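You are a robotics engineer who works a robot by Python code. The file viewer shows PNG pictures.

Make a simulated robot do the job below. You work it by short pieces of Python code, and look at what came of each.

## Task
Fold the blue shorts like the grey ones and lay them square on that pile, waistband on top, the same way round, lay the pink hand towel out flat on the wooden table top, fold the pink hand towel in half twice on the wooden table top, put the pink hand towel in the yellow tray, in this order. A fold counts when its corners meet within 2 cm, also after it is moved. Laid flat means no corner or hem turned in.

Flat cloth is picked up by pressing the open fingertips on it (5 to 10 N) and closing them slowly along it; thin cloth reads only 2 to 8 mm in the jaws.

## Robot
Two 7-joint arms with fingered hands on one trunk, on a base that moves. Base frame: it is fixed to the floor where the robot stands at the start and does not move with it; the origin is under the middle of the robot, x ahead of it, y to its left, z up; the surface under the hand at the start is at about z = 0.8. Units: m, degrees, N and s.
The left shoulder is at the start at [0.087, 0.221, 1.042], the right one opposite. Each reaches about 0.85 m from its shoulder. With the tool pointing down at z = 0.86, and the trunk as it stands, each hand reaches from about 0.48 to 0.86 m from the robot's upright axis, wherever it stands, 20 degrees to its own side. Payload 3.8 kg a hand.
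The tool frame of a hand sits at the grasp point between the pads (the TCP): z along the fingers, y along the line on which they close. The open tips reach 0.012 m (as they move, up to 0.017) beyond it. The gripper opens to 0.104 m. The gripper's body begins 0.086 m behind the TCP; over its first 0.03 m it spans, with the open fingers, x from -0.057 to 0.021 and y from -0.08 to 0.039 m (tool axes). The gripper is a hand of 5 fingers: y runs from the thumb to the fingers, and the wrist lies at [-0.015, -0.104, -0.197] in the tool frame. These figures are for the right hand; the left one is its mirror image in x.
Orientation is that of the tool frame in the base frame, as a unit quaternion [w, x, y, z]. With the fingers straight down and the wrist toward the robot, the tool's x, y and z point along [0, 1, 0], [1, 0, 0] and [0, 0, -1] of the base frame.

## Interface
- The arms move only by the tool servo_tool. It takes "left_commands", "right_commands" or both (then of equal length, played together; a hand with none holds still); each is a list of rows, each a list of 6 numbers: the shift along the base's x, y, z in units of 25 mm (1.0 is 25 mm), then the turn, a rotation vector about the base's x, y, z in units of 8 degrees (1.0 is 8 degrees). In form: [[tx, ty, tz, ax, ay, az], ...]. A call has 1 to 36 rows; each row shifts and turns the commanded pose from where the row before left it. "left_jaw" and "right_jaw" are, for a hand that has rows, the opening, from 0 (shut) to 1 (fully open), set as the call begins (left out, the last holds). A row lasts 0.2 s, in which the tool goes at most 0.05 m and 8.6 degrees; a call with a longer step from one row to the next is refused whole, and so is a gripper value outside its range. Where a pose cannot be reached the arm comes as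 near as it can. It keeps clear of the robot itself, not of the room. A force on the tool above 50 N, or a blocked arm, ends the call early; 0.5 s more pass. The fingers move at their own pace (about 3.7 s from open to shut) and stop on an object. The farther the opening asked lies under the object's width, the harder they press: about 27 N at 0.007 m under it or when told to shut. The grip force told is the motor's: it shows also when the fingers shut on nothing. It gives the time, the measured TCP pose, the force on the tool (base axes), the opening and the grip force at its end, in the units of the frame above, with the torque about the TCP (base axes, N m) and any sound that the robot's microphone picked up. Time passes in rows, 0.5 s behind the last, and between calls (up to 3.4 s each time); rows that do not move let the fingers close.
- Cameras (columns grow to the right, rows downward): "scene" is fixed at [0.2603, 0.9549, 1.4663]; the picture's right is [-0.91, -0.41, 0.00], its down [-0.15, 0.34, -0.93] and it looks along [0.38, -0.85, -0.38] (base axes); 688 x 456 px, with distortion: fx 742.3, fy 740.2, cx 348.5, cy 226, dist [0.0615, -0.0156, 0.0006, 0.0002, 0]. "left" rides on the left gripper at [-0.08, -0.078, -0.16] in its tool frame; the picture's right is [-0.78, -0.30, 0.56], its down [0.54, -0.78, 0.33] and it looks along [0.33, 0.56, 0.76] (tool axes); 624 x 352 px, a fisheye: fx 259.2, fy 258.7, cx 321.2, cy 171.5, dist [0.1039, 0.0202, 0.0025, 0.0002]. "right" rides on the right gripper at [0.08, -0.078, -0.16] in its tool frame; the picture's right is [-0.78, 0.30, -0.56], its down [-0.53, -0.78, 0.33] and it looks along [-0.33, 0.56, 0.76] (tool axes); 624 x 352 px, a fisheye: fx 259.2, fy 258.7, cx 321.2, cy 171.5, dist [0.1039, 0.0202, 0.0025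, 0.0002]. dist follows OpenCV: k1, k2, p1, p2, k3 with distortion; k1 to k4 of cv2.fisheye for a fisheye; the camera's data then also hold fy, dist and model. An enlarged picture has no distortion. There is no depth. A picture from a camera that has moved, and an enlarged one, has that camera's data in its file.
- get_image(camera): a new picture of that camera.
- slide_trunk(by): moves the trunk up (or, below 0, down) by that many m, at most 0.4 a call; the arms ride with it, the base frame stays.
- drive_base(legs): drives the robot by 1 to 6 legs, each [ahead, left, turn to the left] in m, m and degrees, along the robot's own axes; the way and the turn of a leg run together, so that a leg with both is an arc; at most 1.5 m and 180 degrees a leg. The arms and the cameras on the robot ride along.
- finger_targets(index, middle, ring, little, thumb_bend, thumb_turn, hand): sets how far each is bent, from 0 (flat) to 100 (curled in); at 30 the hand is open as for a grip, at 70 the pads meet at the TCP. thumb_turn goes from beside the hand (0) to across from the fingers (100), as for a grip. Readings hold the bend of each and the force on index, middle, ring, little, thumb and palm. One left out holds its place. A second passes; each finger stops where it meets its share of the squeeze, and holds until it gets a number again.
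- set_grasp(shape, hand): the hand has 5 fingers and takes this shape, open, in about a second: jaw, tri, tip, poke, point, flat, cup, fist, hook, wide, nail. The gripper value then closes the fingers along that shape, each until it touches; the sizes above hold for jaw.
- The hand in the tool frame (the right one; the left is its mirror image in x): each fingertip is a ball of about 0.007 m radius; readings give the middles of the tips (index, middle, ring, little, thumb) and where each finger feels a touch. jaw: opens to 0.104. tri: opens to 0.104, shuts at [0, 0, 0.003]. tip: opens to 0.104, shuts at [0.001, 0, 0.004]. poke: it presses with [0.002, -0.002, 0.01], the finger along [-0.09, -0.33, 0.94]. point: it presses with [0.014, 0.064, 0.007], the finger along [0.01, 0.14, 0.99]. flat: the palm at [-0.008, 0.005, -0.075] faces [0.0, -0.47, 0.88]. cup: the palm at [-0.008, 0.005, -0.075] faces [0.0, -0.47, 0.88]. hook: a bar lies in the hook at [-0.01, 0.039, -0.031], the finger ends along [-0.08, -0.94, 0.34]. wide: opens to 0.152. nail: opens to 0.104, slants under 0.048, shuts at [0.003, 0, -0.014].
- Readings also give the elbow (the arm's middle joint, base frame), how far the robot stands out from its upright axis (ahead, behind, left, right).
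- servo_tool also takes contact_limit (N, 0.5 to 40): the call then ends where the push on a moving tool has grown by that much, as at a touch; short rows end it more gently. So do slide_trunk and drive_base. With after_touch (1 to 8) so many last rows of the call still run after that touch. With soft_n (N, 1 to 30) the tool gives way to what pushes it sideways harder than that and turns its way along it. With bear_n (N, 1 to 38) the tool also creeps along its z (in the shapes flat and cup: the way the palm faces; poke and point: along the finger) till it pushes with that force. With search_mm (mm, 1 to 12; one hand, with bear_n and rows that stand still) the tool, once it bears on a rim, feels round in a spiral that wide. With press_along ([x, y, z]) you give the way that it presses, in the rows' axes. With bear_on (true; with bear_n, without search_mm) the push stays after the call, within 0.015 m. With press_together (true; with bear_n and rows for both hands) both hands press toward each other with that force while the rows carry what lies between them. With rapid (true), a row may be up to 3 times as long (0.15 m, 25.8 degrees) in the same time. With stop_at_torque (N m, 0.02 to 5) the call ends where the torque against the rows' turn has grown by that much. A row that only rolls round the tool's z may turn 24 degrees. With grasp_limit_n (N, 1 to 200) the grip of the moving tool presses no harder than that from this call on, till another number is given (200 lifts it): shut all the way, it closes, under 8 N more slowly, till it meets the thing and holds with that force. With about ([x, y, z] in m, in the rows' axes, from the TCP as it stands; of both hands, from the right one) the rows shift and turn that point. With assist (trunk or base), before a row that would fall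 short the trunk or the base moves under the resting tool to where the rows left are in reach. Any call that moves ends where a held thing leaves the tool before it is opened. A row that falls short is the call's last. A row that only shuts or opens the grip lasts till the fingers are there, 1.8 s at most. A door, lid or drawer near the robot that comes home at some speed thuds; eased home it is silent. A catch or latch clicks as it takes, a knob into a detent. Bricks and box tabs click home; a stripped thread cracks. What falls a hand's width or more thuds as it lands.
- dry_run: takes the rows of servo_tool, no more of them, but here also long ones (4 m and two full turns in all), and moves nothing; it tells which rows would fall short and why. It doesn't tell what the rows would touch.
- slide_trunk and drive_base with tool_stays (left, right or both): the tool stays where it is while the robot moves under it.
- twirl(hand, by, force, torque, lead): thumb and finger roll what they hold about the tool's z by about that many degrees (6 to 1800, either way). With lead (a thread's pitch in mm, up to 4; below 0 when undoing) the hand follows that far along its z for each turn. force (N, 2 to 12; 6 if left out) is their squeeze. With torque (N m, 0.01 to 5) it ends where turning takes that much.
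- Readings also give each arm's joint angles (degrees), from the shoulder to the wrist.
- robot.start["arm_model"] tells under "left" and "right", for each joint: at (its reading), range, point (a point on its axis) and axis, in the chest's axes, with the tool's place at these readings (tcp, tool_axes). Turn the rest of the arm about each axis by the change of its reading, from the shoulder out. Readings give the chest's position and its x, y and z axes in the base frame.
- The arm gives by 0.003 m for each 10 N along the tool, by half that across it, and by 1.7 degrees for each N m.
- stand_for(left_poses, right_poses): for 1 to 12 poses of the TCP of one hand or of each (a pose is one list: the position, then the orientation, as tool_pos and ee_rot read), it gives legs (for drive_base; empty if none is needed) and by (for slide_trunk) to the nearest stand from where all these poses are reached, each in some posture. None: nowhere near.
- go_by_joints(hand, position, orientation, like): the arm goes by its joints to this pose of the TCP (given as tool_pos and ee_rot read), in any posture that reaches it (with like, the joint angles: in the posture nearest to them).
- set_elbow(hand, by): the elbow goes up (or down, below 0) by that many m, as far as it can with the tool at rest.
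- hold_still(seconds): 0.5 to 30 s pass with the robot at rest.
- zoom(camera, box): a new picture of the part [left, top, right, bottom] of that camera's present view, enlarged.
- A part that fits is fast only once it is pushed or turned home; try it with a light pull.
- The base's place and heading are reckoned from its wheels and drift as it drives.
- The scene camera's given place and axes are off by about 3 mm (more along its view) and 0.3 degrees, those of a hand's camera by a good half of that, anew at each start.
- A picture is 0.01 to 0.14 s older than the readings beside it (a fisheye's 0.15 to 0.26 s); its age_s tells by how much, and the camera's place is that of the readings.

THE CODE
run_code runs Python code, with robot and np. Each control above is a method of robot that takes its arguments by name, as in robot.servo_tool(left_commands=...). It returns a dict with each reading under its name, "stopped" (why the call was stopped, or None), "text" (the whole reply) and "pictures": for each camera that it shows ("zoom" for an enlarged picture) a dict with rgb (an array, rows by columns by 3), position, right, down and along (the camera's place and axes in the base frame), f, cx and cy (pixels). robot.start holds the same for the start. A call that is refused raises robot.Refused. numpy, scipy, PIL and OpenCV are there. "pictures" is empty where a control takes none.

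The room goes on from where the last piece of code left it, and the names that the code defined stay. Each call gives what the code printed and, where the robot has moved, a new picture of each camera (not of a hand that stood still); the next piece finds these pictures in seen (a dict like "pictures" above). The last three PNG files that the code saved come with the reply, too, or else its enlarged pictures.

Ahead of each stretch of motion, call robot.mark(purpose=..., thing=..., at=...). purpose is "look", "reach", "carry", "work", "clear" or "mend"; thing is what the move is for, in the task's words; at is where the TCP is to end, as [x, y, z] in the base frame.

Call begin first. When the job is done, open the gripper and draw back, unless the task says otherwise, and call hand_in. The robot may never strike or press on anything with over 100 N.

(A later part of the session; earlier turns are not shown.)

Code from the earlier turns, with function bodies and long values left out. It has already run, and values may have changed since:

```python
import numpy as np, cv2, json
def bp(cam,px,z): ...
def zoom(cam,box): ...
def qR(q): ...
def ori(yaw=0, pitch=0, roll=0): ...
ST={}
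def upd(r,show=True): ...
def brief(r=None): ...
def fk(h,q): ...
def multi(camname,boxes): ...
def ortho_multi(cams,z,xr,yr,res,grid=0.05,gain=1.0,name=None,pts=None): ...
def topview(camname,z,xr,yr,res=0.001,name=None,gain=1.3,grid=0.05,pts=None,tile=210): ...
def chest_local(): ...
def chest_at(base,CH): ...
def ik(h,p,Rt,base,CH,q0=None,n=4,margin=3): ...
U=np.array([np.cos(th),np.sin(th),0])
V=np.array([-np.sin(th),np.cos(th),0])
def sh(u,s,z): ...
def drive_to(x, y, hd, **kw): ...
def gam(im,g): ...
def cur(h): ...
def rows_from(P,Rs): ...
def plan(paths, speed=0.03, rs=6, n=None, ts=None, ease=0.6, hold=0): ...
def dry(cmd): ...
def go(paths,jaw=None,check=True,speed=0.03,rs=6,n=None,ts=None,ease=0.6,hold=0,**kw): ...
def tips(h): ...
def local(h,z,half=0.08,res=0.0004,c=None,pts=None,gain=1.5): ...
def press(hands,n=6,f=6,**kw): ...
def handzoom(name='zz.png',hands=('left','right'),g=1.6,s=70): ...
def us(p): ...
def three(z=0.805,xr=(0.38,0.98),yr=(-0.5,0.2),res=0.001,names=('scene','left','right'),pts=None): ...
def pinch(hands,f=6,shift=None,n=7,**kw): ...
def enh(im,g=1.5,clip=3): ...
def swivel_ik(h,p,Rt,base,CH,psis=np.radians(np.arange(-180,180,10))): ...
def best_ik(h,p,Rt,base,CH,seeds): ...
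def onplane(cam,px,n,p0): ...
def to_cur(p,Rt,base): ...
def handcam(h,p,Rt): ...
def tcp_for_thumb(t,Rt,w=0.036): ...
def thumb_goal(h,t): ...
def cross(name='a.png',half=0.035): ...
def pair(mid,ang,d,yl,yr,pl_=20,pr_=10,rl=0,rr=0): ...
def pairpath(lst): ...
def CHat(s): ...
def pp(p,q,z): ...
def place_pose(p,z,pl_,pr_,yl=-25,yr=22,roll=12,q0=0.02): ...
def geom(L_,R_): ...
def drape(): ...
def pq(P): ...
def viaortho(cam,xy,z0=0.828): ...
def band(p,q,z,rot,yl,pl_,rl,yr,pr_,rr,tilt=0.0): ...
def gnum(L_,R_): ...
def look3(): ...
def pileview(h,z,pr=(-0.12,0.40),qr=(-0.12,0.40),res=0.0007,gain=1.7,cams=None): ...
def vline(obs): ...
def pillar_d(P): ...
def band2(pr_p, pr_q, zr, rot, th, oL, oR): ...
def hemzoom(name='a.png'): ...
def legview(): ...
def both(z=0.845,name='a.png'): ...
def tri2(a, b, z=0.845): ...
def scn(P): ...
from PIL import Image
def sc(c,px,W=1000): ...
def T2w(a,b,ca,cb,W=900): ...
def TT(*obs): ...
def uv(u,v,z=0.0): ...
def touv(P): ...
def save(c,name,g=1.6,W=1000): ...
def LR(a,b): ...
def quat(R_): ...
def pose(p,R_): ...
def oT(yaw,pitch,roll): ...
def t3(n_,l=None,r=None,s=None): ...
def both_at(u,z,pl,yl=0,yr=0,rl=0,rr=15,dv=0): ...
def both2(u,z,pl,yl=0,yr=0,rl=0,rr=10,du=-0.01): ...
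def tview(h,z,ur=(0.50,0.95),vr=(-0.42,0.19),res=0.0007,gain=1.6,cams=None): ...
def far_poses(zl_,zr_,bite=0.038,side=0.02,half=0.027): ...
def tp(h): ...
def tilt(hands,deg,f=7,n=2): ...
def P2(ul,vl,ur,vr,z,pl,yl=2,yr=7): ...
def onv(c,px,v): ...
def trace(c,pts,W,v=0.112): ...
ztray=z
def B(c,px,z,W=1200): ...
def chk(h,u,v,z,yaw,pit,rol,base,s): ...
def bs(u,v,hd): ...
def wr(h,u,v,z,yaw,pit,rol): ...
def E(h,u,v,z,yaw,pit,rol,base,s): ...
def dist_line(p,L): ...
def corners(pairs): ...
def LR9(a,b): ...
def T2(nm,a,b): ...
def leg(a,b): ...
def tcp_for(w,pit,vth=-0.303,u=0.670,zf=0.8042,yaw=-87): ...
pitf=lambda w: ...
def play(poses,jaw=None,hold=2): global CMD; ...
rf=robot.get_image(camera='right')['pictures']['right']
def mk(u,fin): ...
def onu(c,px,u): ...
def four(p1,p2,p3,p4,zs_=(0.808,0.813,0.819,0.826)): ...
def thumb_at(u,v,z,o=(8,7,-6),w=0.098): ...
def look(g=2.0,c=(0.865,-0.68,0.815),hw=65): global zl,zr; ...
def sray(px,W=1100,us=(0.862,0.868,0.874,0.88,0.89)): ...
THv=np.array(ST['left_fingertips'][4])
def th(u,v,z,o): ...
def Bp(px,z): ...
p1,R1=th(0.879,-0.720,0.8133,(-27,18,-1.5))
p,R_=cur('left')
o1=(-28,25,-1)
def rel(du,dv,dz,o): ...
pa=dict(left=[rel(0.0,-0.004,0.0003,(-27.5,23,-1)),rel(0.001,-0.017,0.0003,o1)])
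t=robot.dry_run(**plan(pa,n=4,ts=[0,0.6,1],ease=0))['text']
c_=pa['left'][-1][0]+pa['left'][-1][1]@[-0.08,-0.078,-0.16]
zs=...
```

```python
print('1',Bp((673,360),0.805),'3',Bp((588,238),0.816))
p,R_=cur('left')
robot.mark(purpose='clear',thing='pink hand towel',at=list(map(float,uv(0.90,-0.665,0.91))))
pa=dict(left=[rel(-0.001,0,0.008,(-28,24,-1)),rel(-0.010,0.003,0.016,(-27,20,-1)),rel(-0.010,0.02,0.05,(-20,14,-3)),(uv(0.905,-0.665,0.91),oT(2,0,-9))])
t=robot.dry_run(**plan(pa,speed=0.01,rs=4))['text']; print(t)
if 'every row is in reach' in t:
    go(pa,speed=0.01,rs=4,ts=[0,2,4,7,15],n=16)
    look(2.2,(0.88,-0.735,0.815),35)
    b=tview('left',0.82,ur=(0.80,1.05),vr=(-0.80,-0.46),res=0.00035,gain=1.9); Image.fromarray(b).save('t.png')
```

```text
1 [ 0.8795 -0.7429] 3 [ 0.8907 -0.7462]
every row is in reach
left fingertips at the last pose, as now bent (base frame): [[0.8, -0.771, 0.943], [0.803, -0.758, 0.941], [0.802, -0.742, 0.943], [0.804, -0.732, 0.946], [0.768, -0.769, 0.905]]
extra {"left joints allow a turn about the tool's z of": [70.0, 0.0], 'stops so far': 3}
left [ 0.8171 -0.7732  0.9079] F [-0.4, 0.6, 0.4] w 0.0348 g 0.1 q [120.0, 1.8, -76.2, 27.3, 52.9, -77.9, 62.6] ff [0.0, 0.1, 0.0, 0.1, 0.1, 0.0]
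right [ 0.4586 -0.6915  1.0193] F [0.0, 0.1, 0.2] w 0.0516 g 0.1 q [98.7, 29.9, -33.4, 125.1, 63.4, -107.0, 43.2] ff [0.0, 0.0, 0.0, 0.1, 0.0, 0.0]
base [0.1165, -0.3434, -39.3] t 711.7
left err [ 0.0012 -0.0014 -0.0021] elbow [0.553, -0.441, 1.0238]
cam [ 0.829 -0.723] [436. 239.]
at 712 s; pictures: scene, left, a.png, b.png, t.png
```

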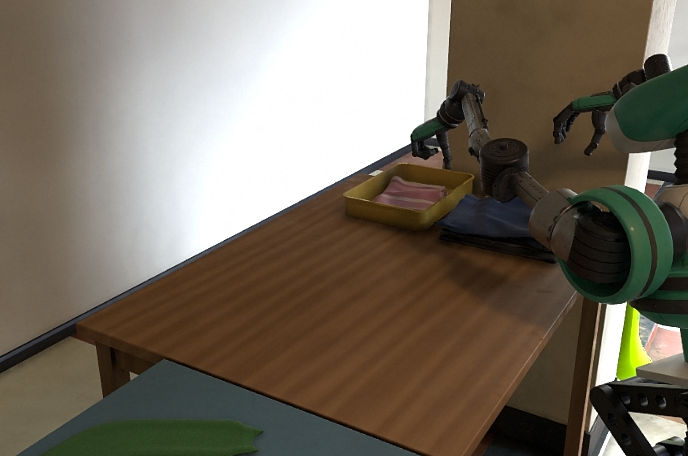

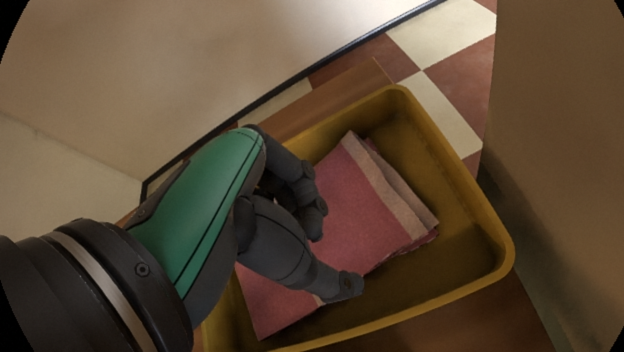

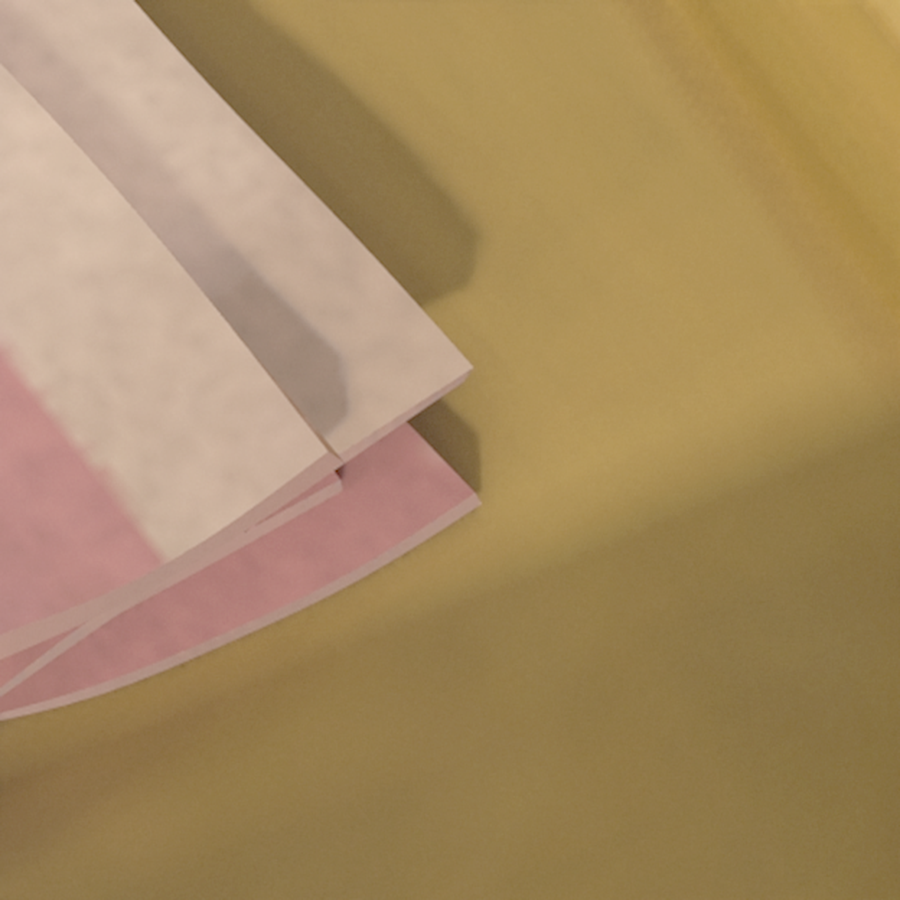

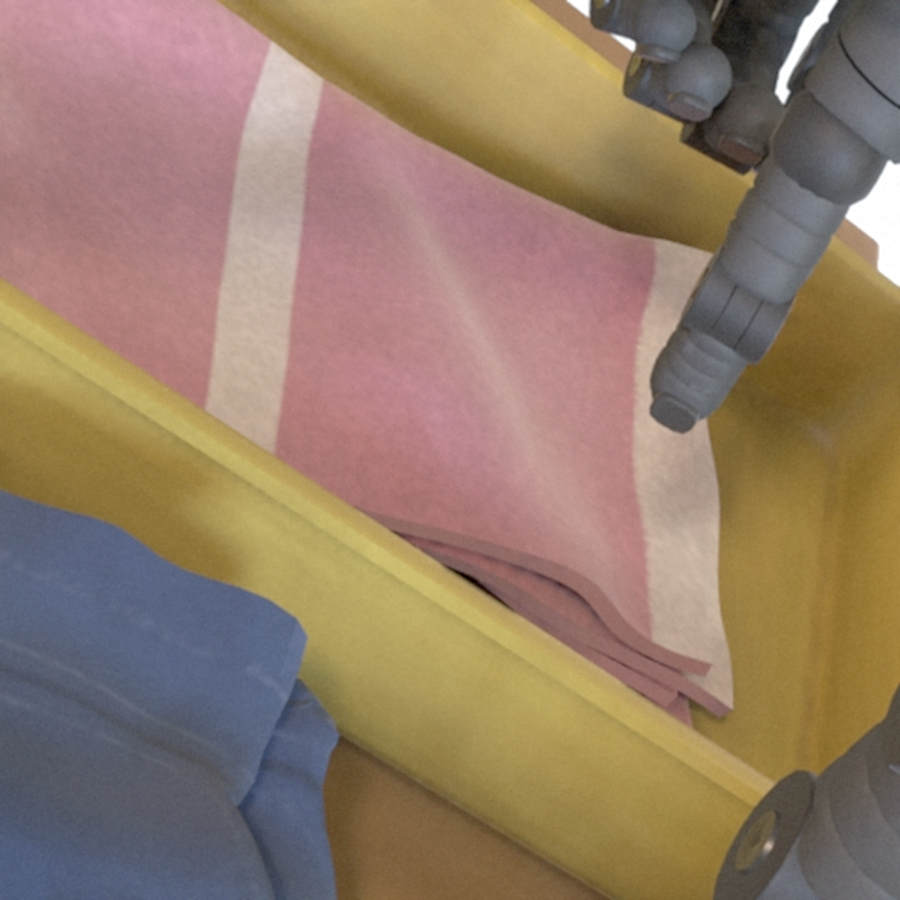

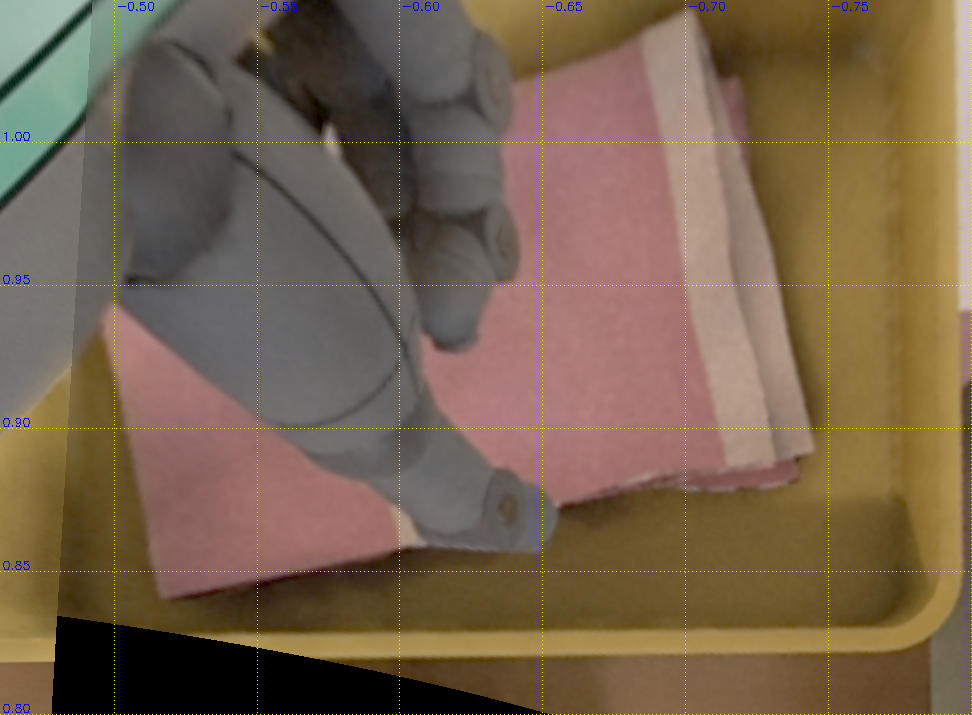

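```python
for nm,a,b in[('2',(342,488),(673,702)),('3',(472,374),(726,714)),('4',(335,455),(710,668))]:
    P,res=LR9(a,b); print(nm,np.round([P@U,P@V,P[2]],4),res)
four((480,500),(342,486),(472,372),(333,452),zs_=(0.807,0.813,0.819,0.827))
zl2=zoom('left',[320,110,400,170]); save(zl2,'a.png',2.0,900)
zs=zoom('scene',[335,150,495,245]); save(zs,'c.png',1.3,1200)
```

```text
2 [ 0.885  -0.735   0.8163] [0.0048 0.0048]
3 [ 0.8894 -0.7489  0.8184] [0.0046 0.0046]
4 [ 0.8844 -0.7351  0.831 ] [0.0045 0.0045]
1 [ 0.884 -0.741]
2 [ 0.8881 -0.731 ]
3 [ 0.8915 -0.7448]
4 [ 0.8878 -0.7312]
{'12': 10.8, '13': 8.4, '14': 10.5, '23': 14.3, '24': 0.4, '34': 14.1}
at 712 s; pictures: a.png, c.png
```

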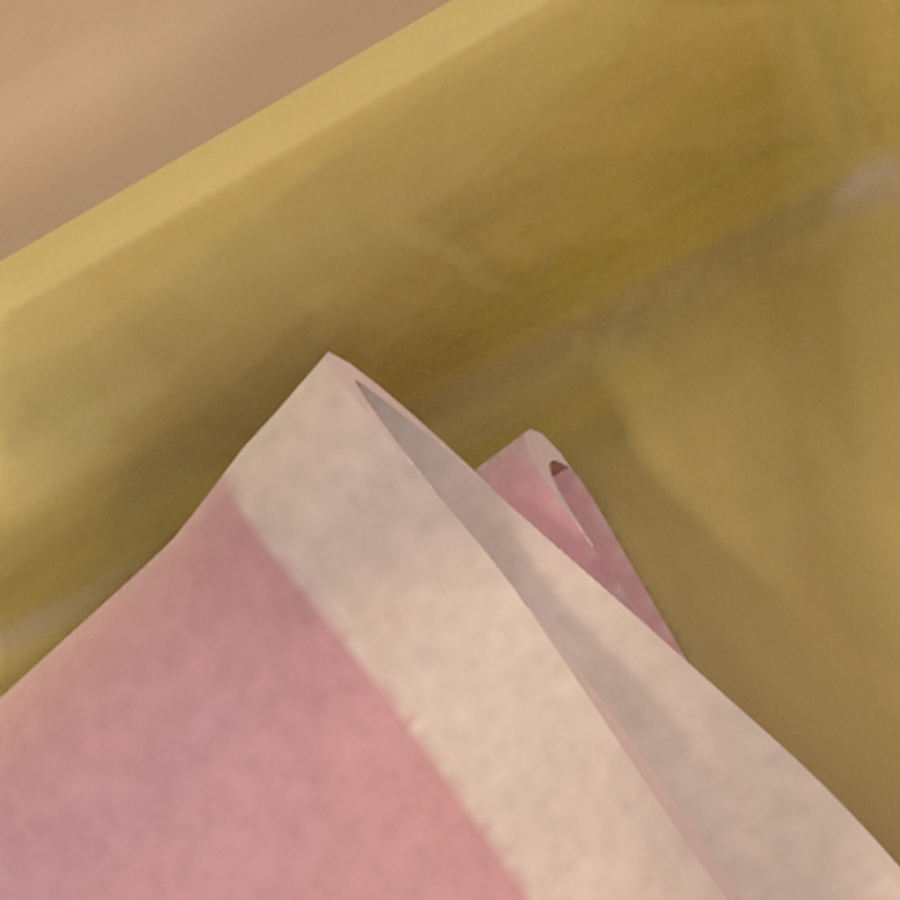

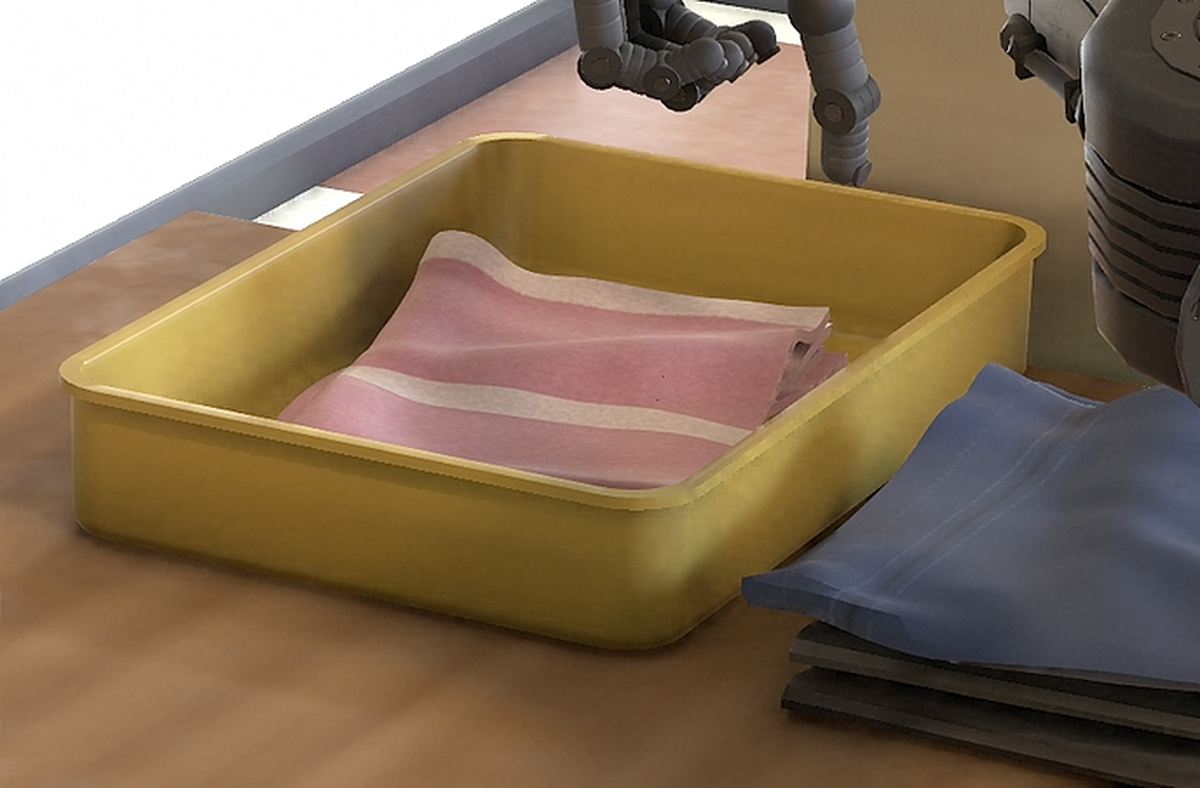

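```python
a=bp(zl2,sc(zl2,(330,353),900),0.845); b=bp(zl2,sc(zl2,(533,431),900),0.82); print('loop ends',touv(a),touv(b),np.linalg.norm((a-b)[:2]).round(4))
print('tray far-left now',B(zs,(60,372),0.86),'bottom',B(zs,(78,526),0.801),' before',B(ztray,(92,388),0.86),B(ztray,(110,543),0.801))
zs=zoom('scene',[432,181,456,201]); save(zs,'c.png',1.6,1100)
```

```text
loop ends [ 1.024 -0.704] [ 1.021 -0.719] 0.015
tray far-left now (array([ 0.957, -0.585,  0.86 ]), array([ 1.022, -0.462])) bottom (array([ 0.958, -0.601,  0.801]), array([ 1.025, -0.478]))  before (array([ 0.958, -0.588,  0.86 ]), array([ 1.023, -0.465])) (array([ 0.955, -0.595,  0.801]), array([ 1.021, -0.473]))
at 712 s; pictures: c.png
```

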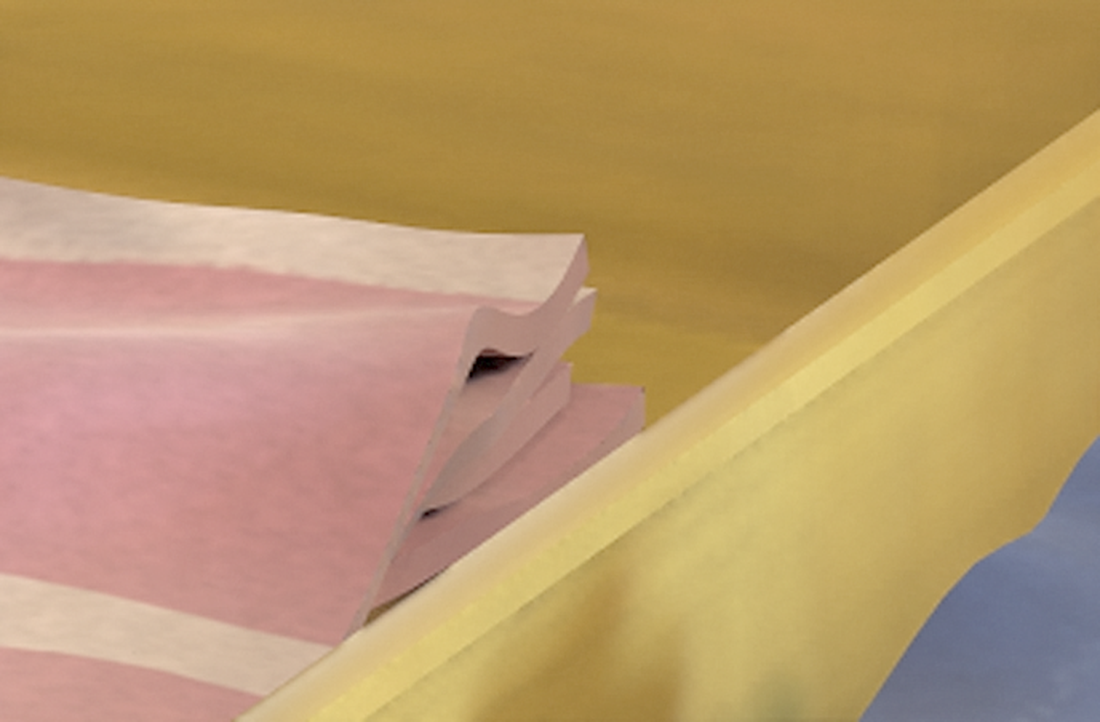

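```python
pa=dict(left=[(uv(0.87,-0.60,0.97),oT(-8,5,-5)),(uv(0.76,-0.42,1.03),oT(-25,10,0)),(uv(0.68,-0.30,1.04),oT(-35,10,0))],
        right=[(uv(0.538,-0.63,1.03),oT(-6,16,0)),(uv(0.53,-0.63,1.05),oT(-9,19,0)),(uv(0.525,-0.63,1.06),oT(-10,21,0))])
t=robot.dry_run(**plan(pa,speed=0.028))['text']; print(t)
if 'every row is in reach' in t:
    robot.mark(purpose='clear',thing='pink hand towel',at=list(map(float,uv(0.68,-0.30,1.04))))
    rf2=robot.get_image(camera='right')['pictures']['right']
    Image.fromarray(np.vstack([gam(rf['rgb'],1.5),gam(rf2['rgb'],1.5)])).resize((936,1056),Image.LANCZOS).save('b.png')
    go(pa,jaw=dict(left=1.0,right=1.0),speed=0.028,hold=2); print(ST['left_bend'],ST['right_bend'])
    zs=zoom('scene',[330,140,620,290]); save(zs,'c.png',1.3,1300)
    a=tview('right',0.85,ur=(0.44,1.08),vr=(-0.84,-0.40),res=0.0008); b=tview('left',0.85,ur=(0.44,1.08),vr=(-0.84,-0.40),res=0.0008)
    Image.fromarray(np.hstack([b,a])).save('t.png')
```

```text
every row is in reach
left fingertips at the last pose, as now bent (base frame): [[0.618, -0.371, 1.071], [0.629, -0.362, 1.073], [0.636, -0.349, 1.076], [0.643, -0.342, 1.081], [0.601, -0.35, 1.029]]
right fingertips at the last pose, as now bent (base frame): [[0.475, -0.693, 1.068], [0.47, -0.71, 1.068], [0.465, -0.725, 1.072], [0.458, -0.738, 1.084], [0.413, -0.681, 1.045]]
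extra {'left_mean force': [-0.26, 0.15, 0.32], 'right_mean force': [-0.07, 0.66, 0.2], "left joints allow a turn about the tool's z of": [110.0, -30.0], "right joints allow a turn about the tool's z of": [120.0, -190.0], 'stops so far': 3}
left [ 0.637  -0.3821  1.0405] F [0.1, 0.0, 0.5] w 0.0954 g 0.1 q [126.2, 89.2, -51.1, 129.8, 95.4, -94.1, 39.1] ff [0.0, 0.1, 0.0, 0.1, 0.0, 0.0]
right [ 0.443  -0.6896  1.0602] F [0.1, 0.7, 0.1] w 0.0972 g 0.1 q [113.2, 40.0, -42.1, 127.9, 69.2, -100.0, 54.0] ff [0.1, 0.0, 0.0, 0.0, 0.0, 0.1]
base [0.1165, -0.3434, -39.4] t 716.2
left err [-0.0007 -0.0004  0.0005] elbow [0.5439, -0.0308, 0.9989]
right err [-0.0001  0.0005  0.0002] elbow [0.1341, -0.867, 1.0038]
[32.0, 30.0, 30.0, 30.0, 35.0, 97.0] [30.0, 30.0, 30.0, 30.0, 35.0, 97.0]
at 717 s; pictures: scene, right, left, b.png, c.png, t.png
```

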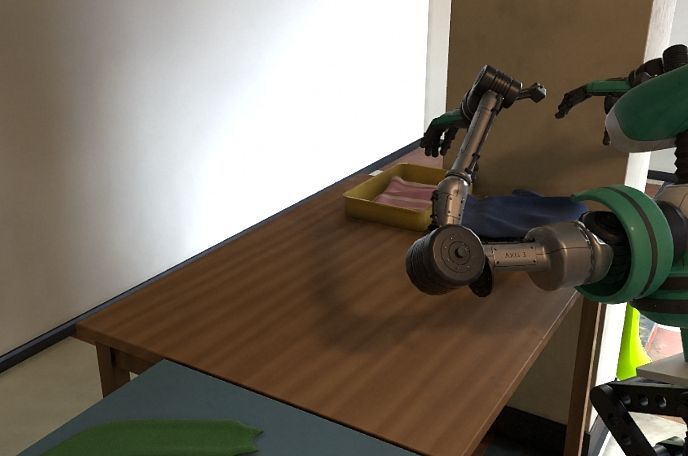

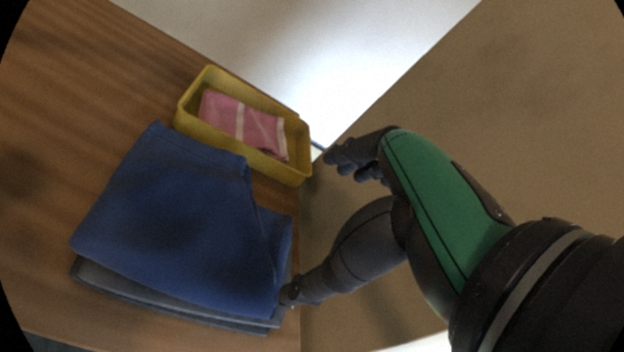

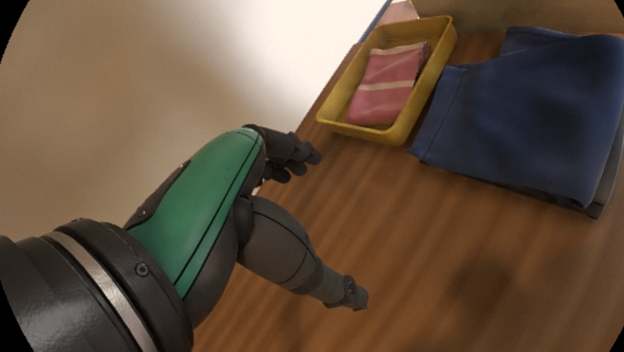

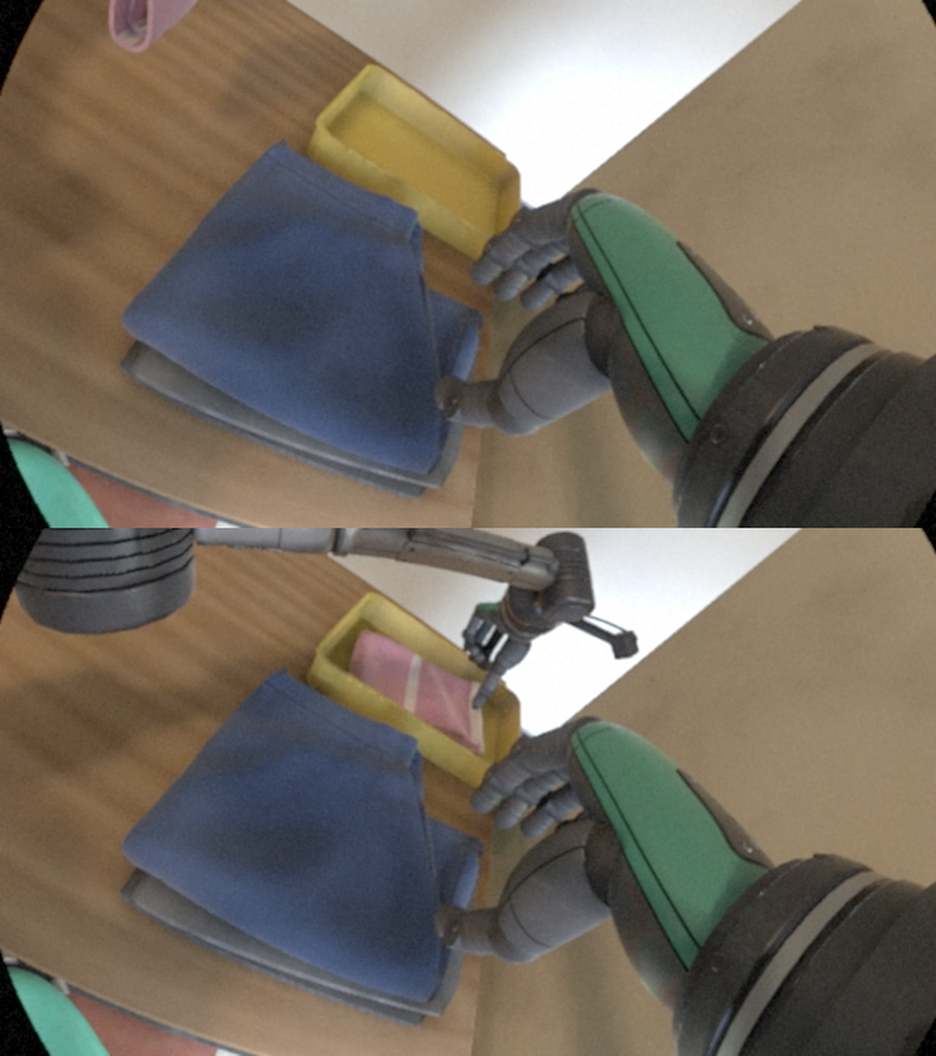

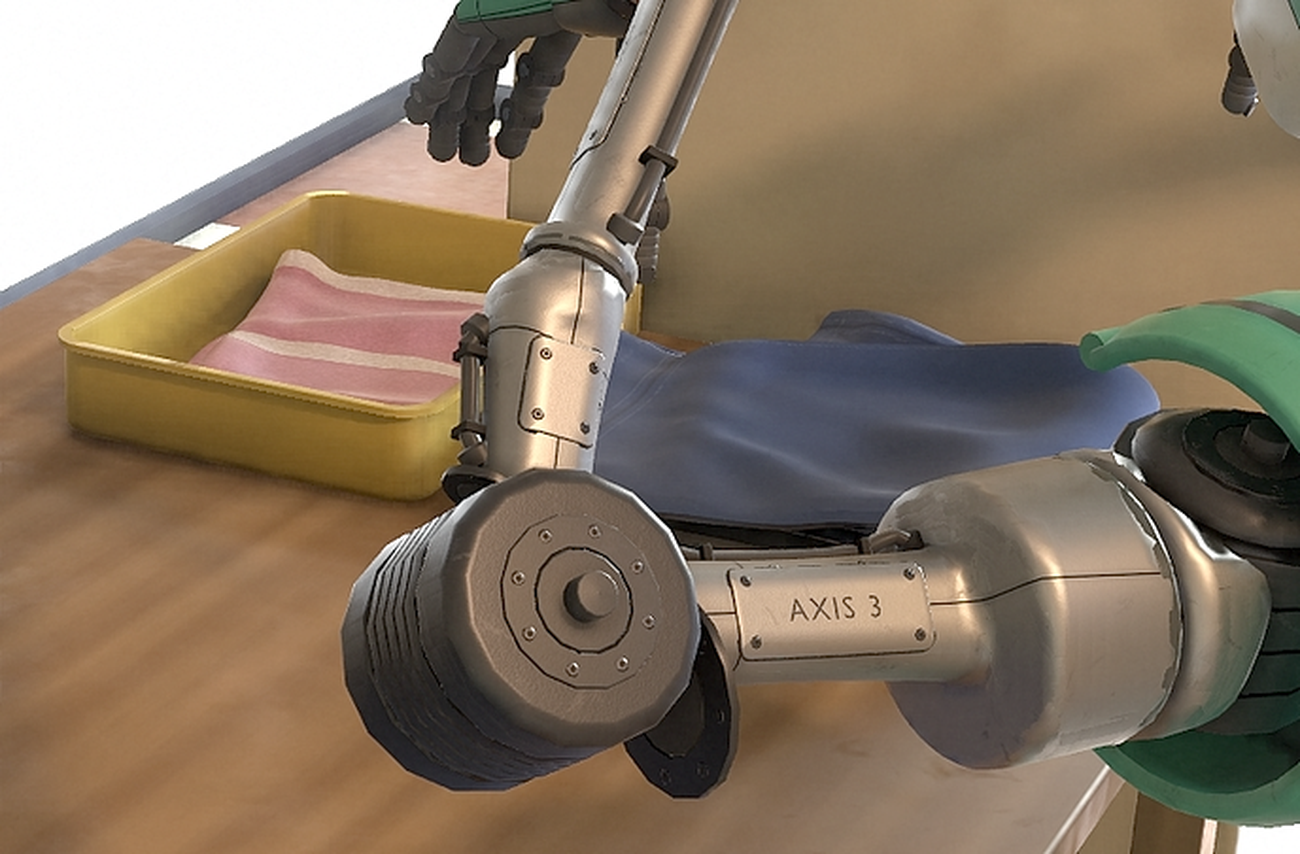

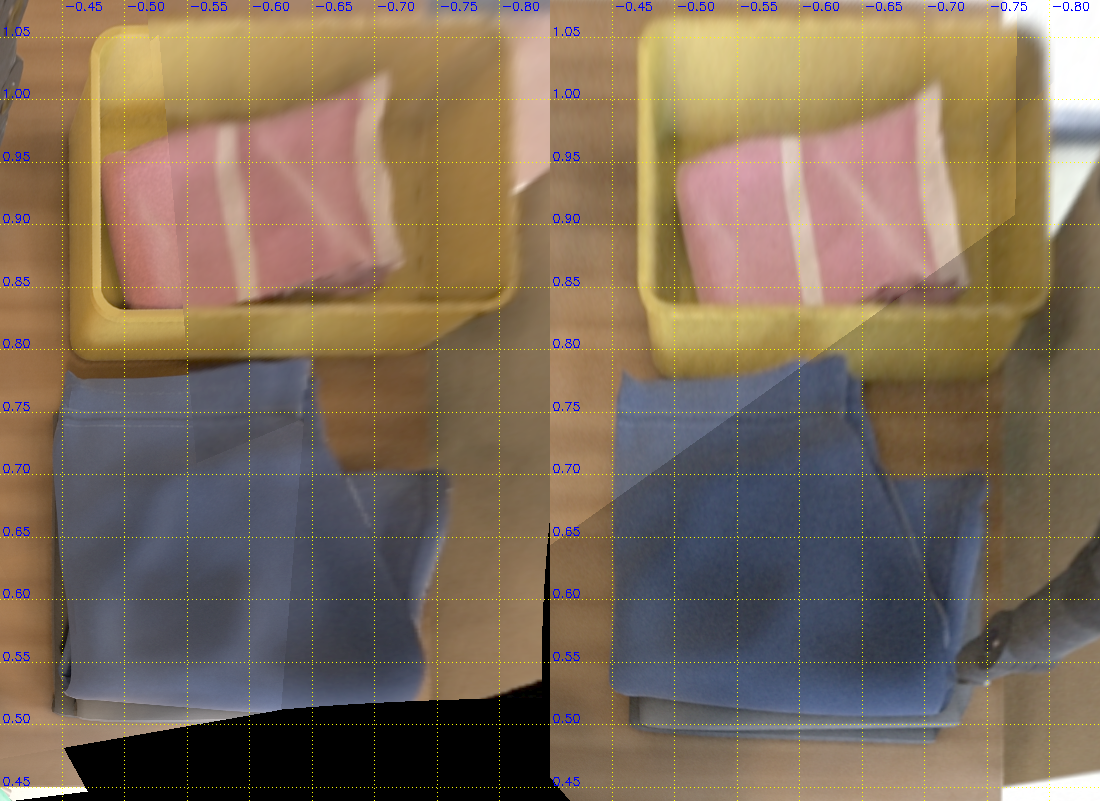

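Request:
hand_in()

```text
Handed in.
```

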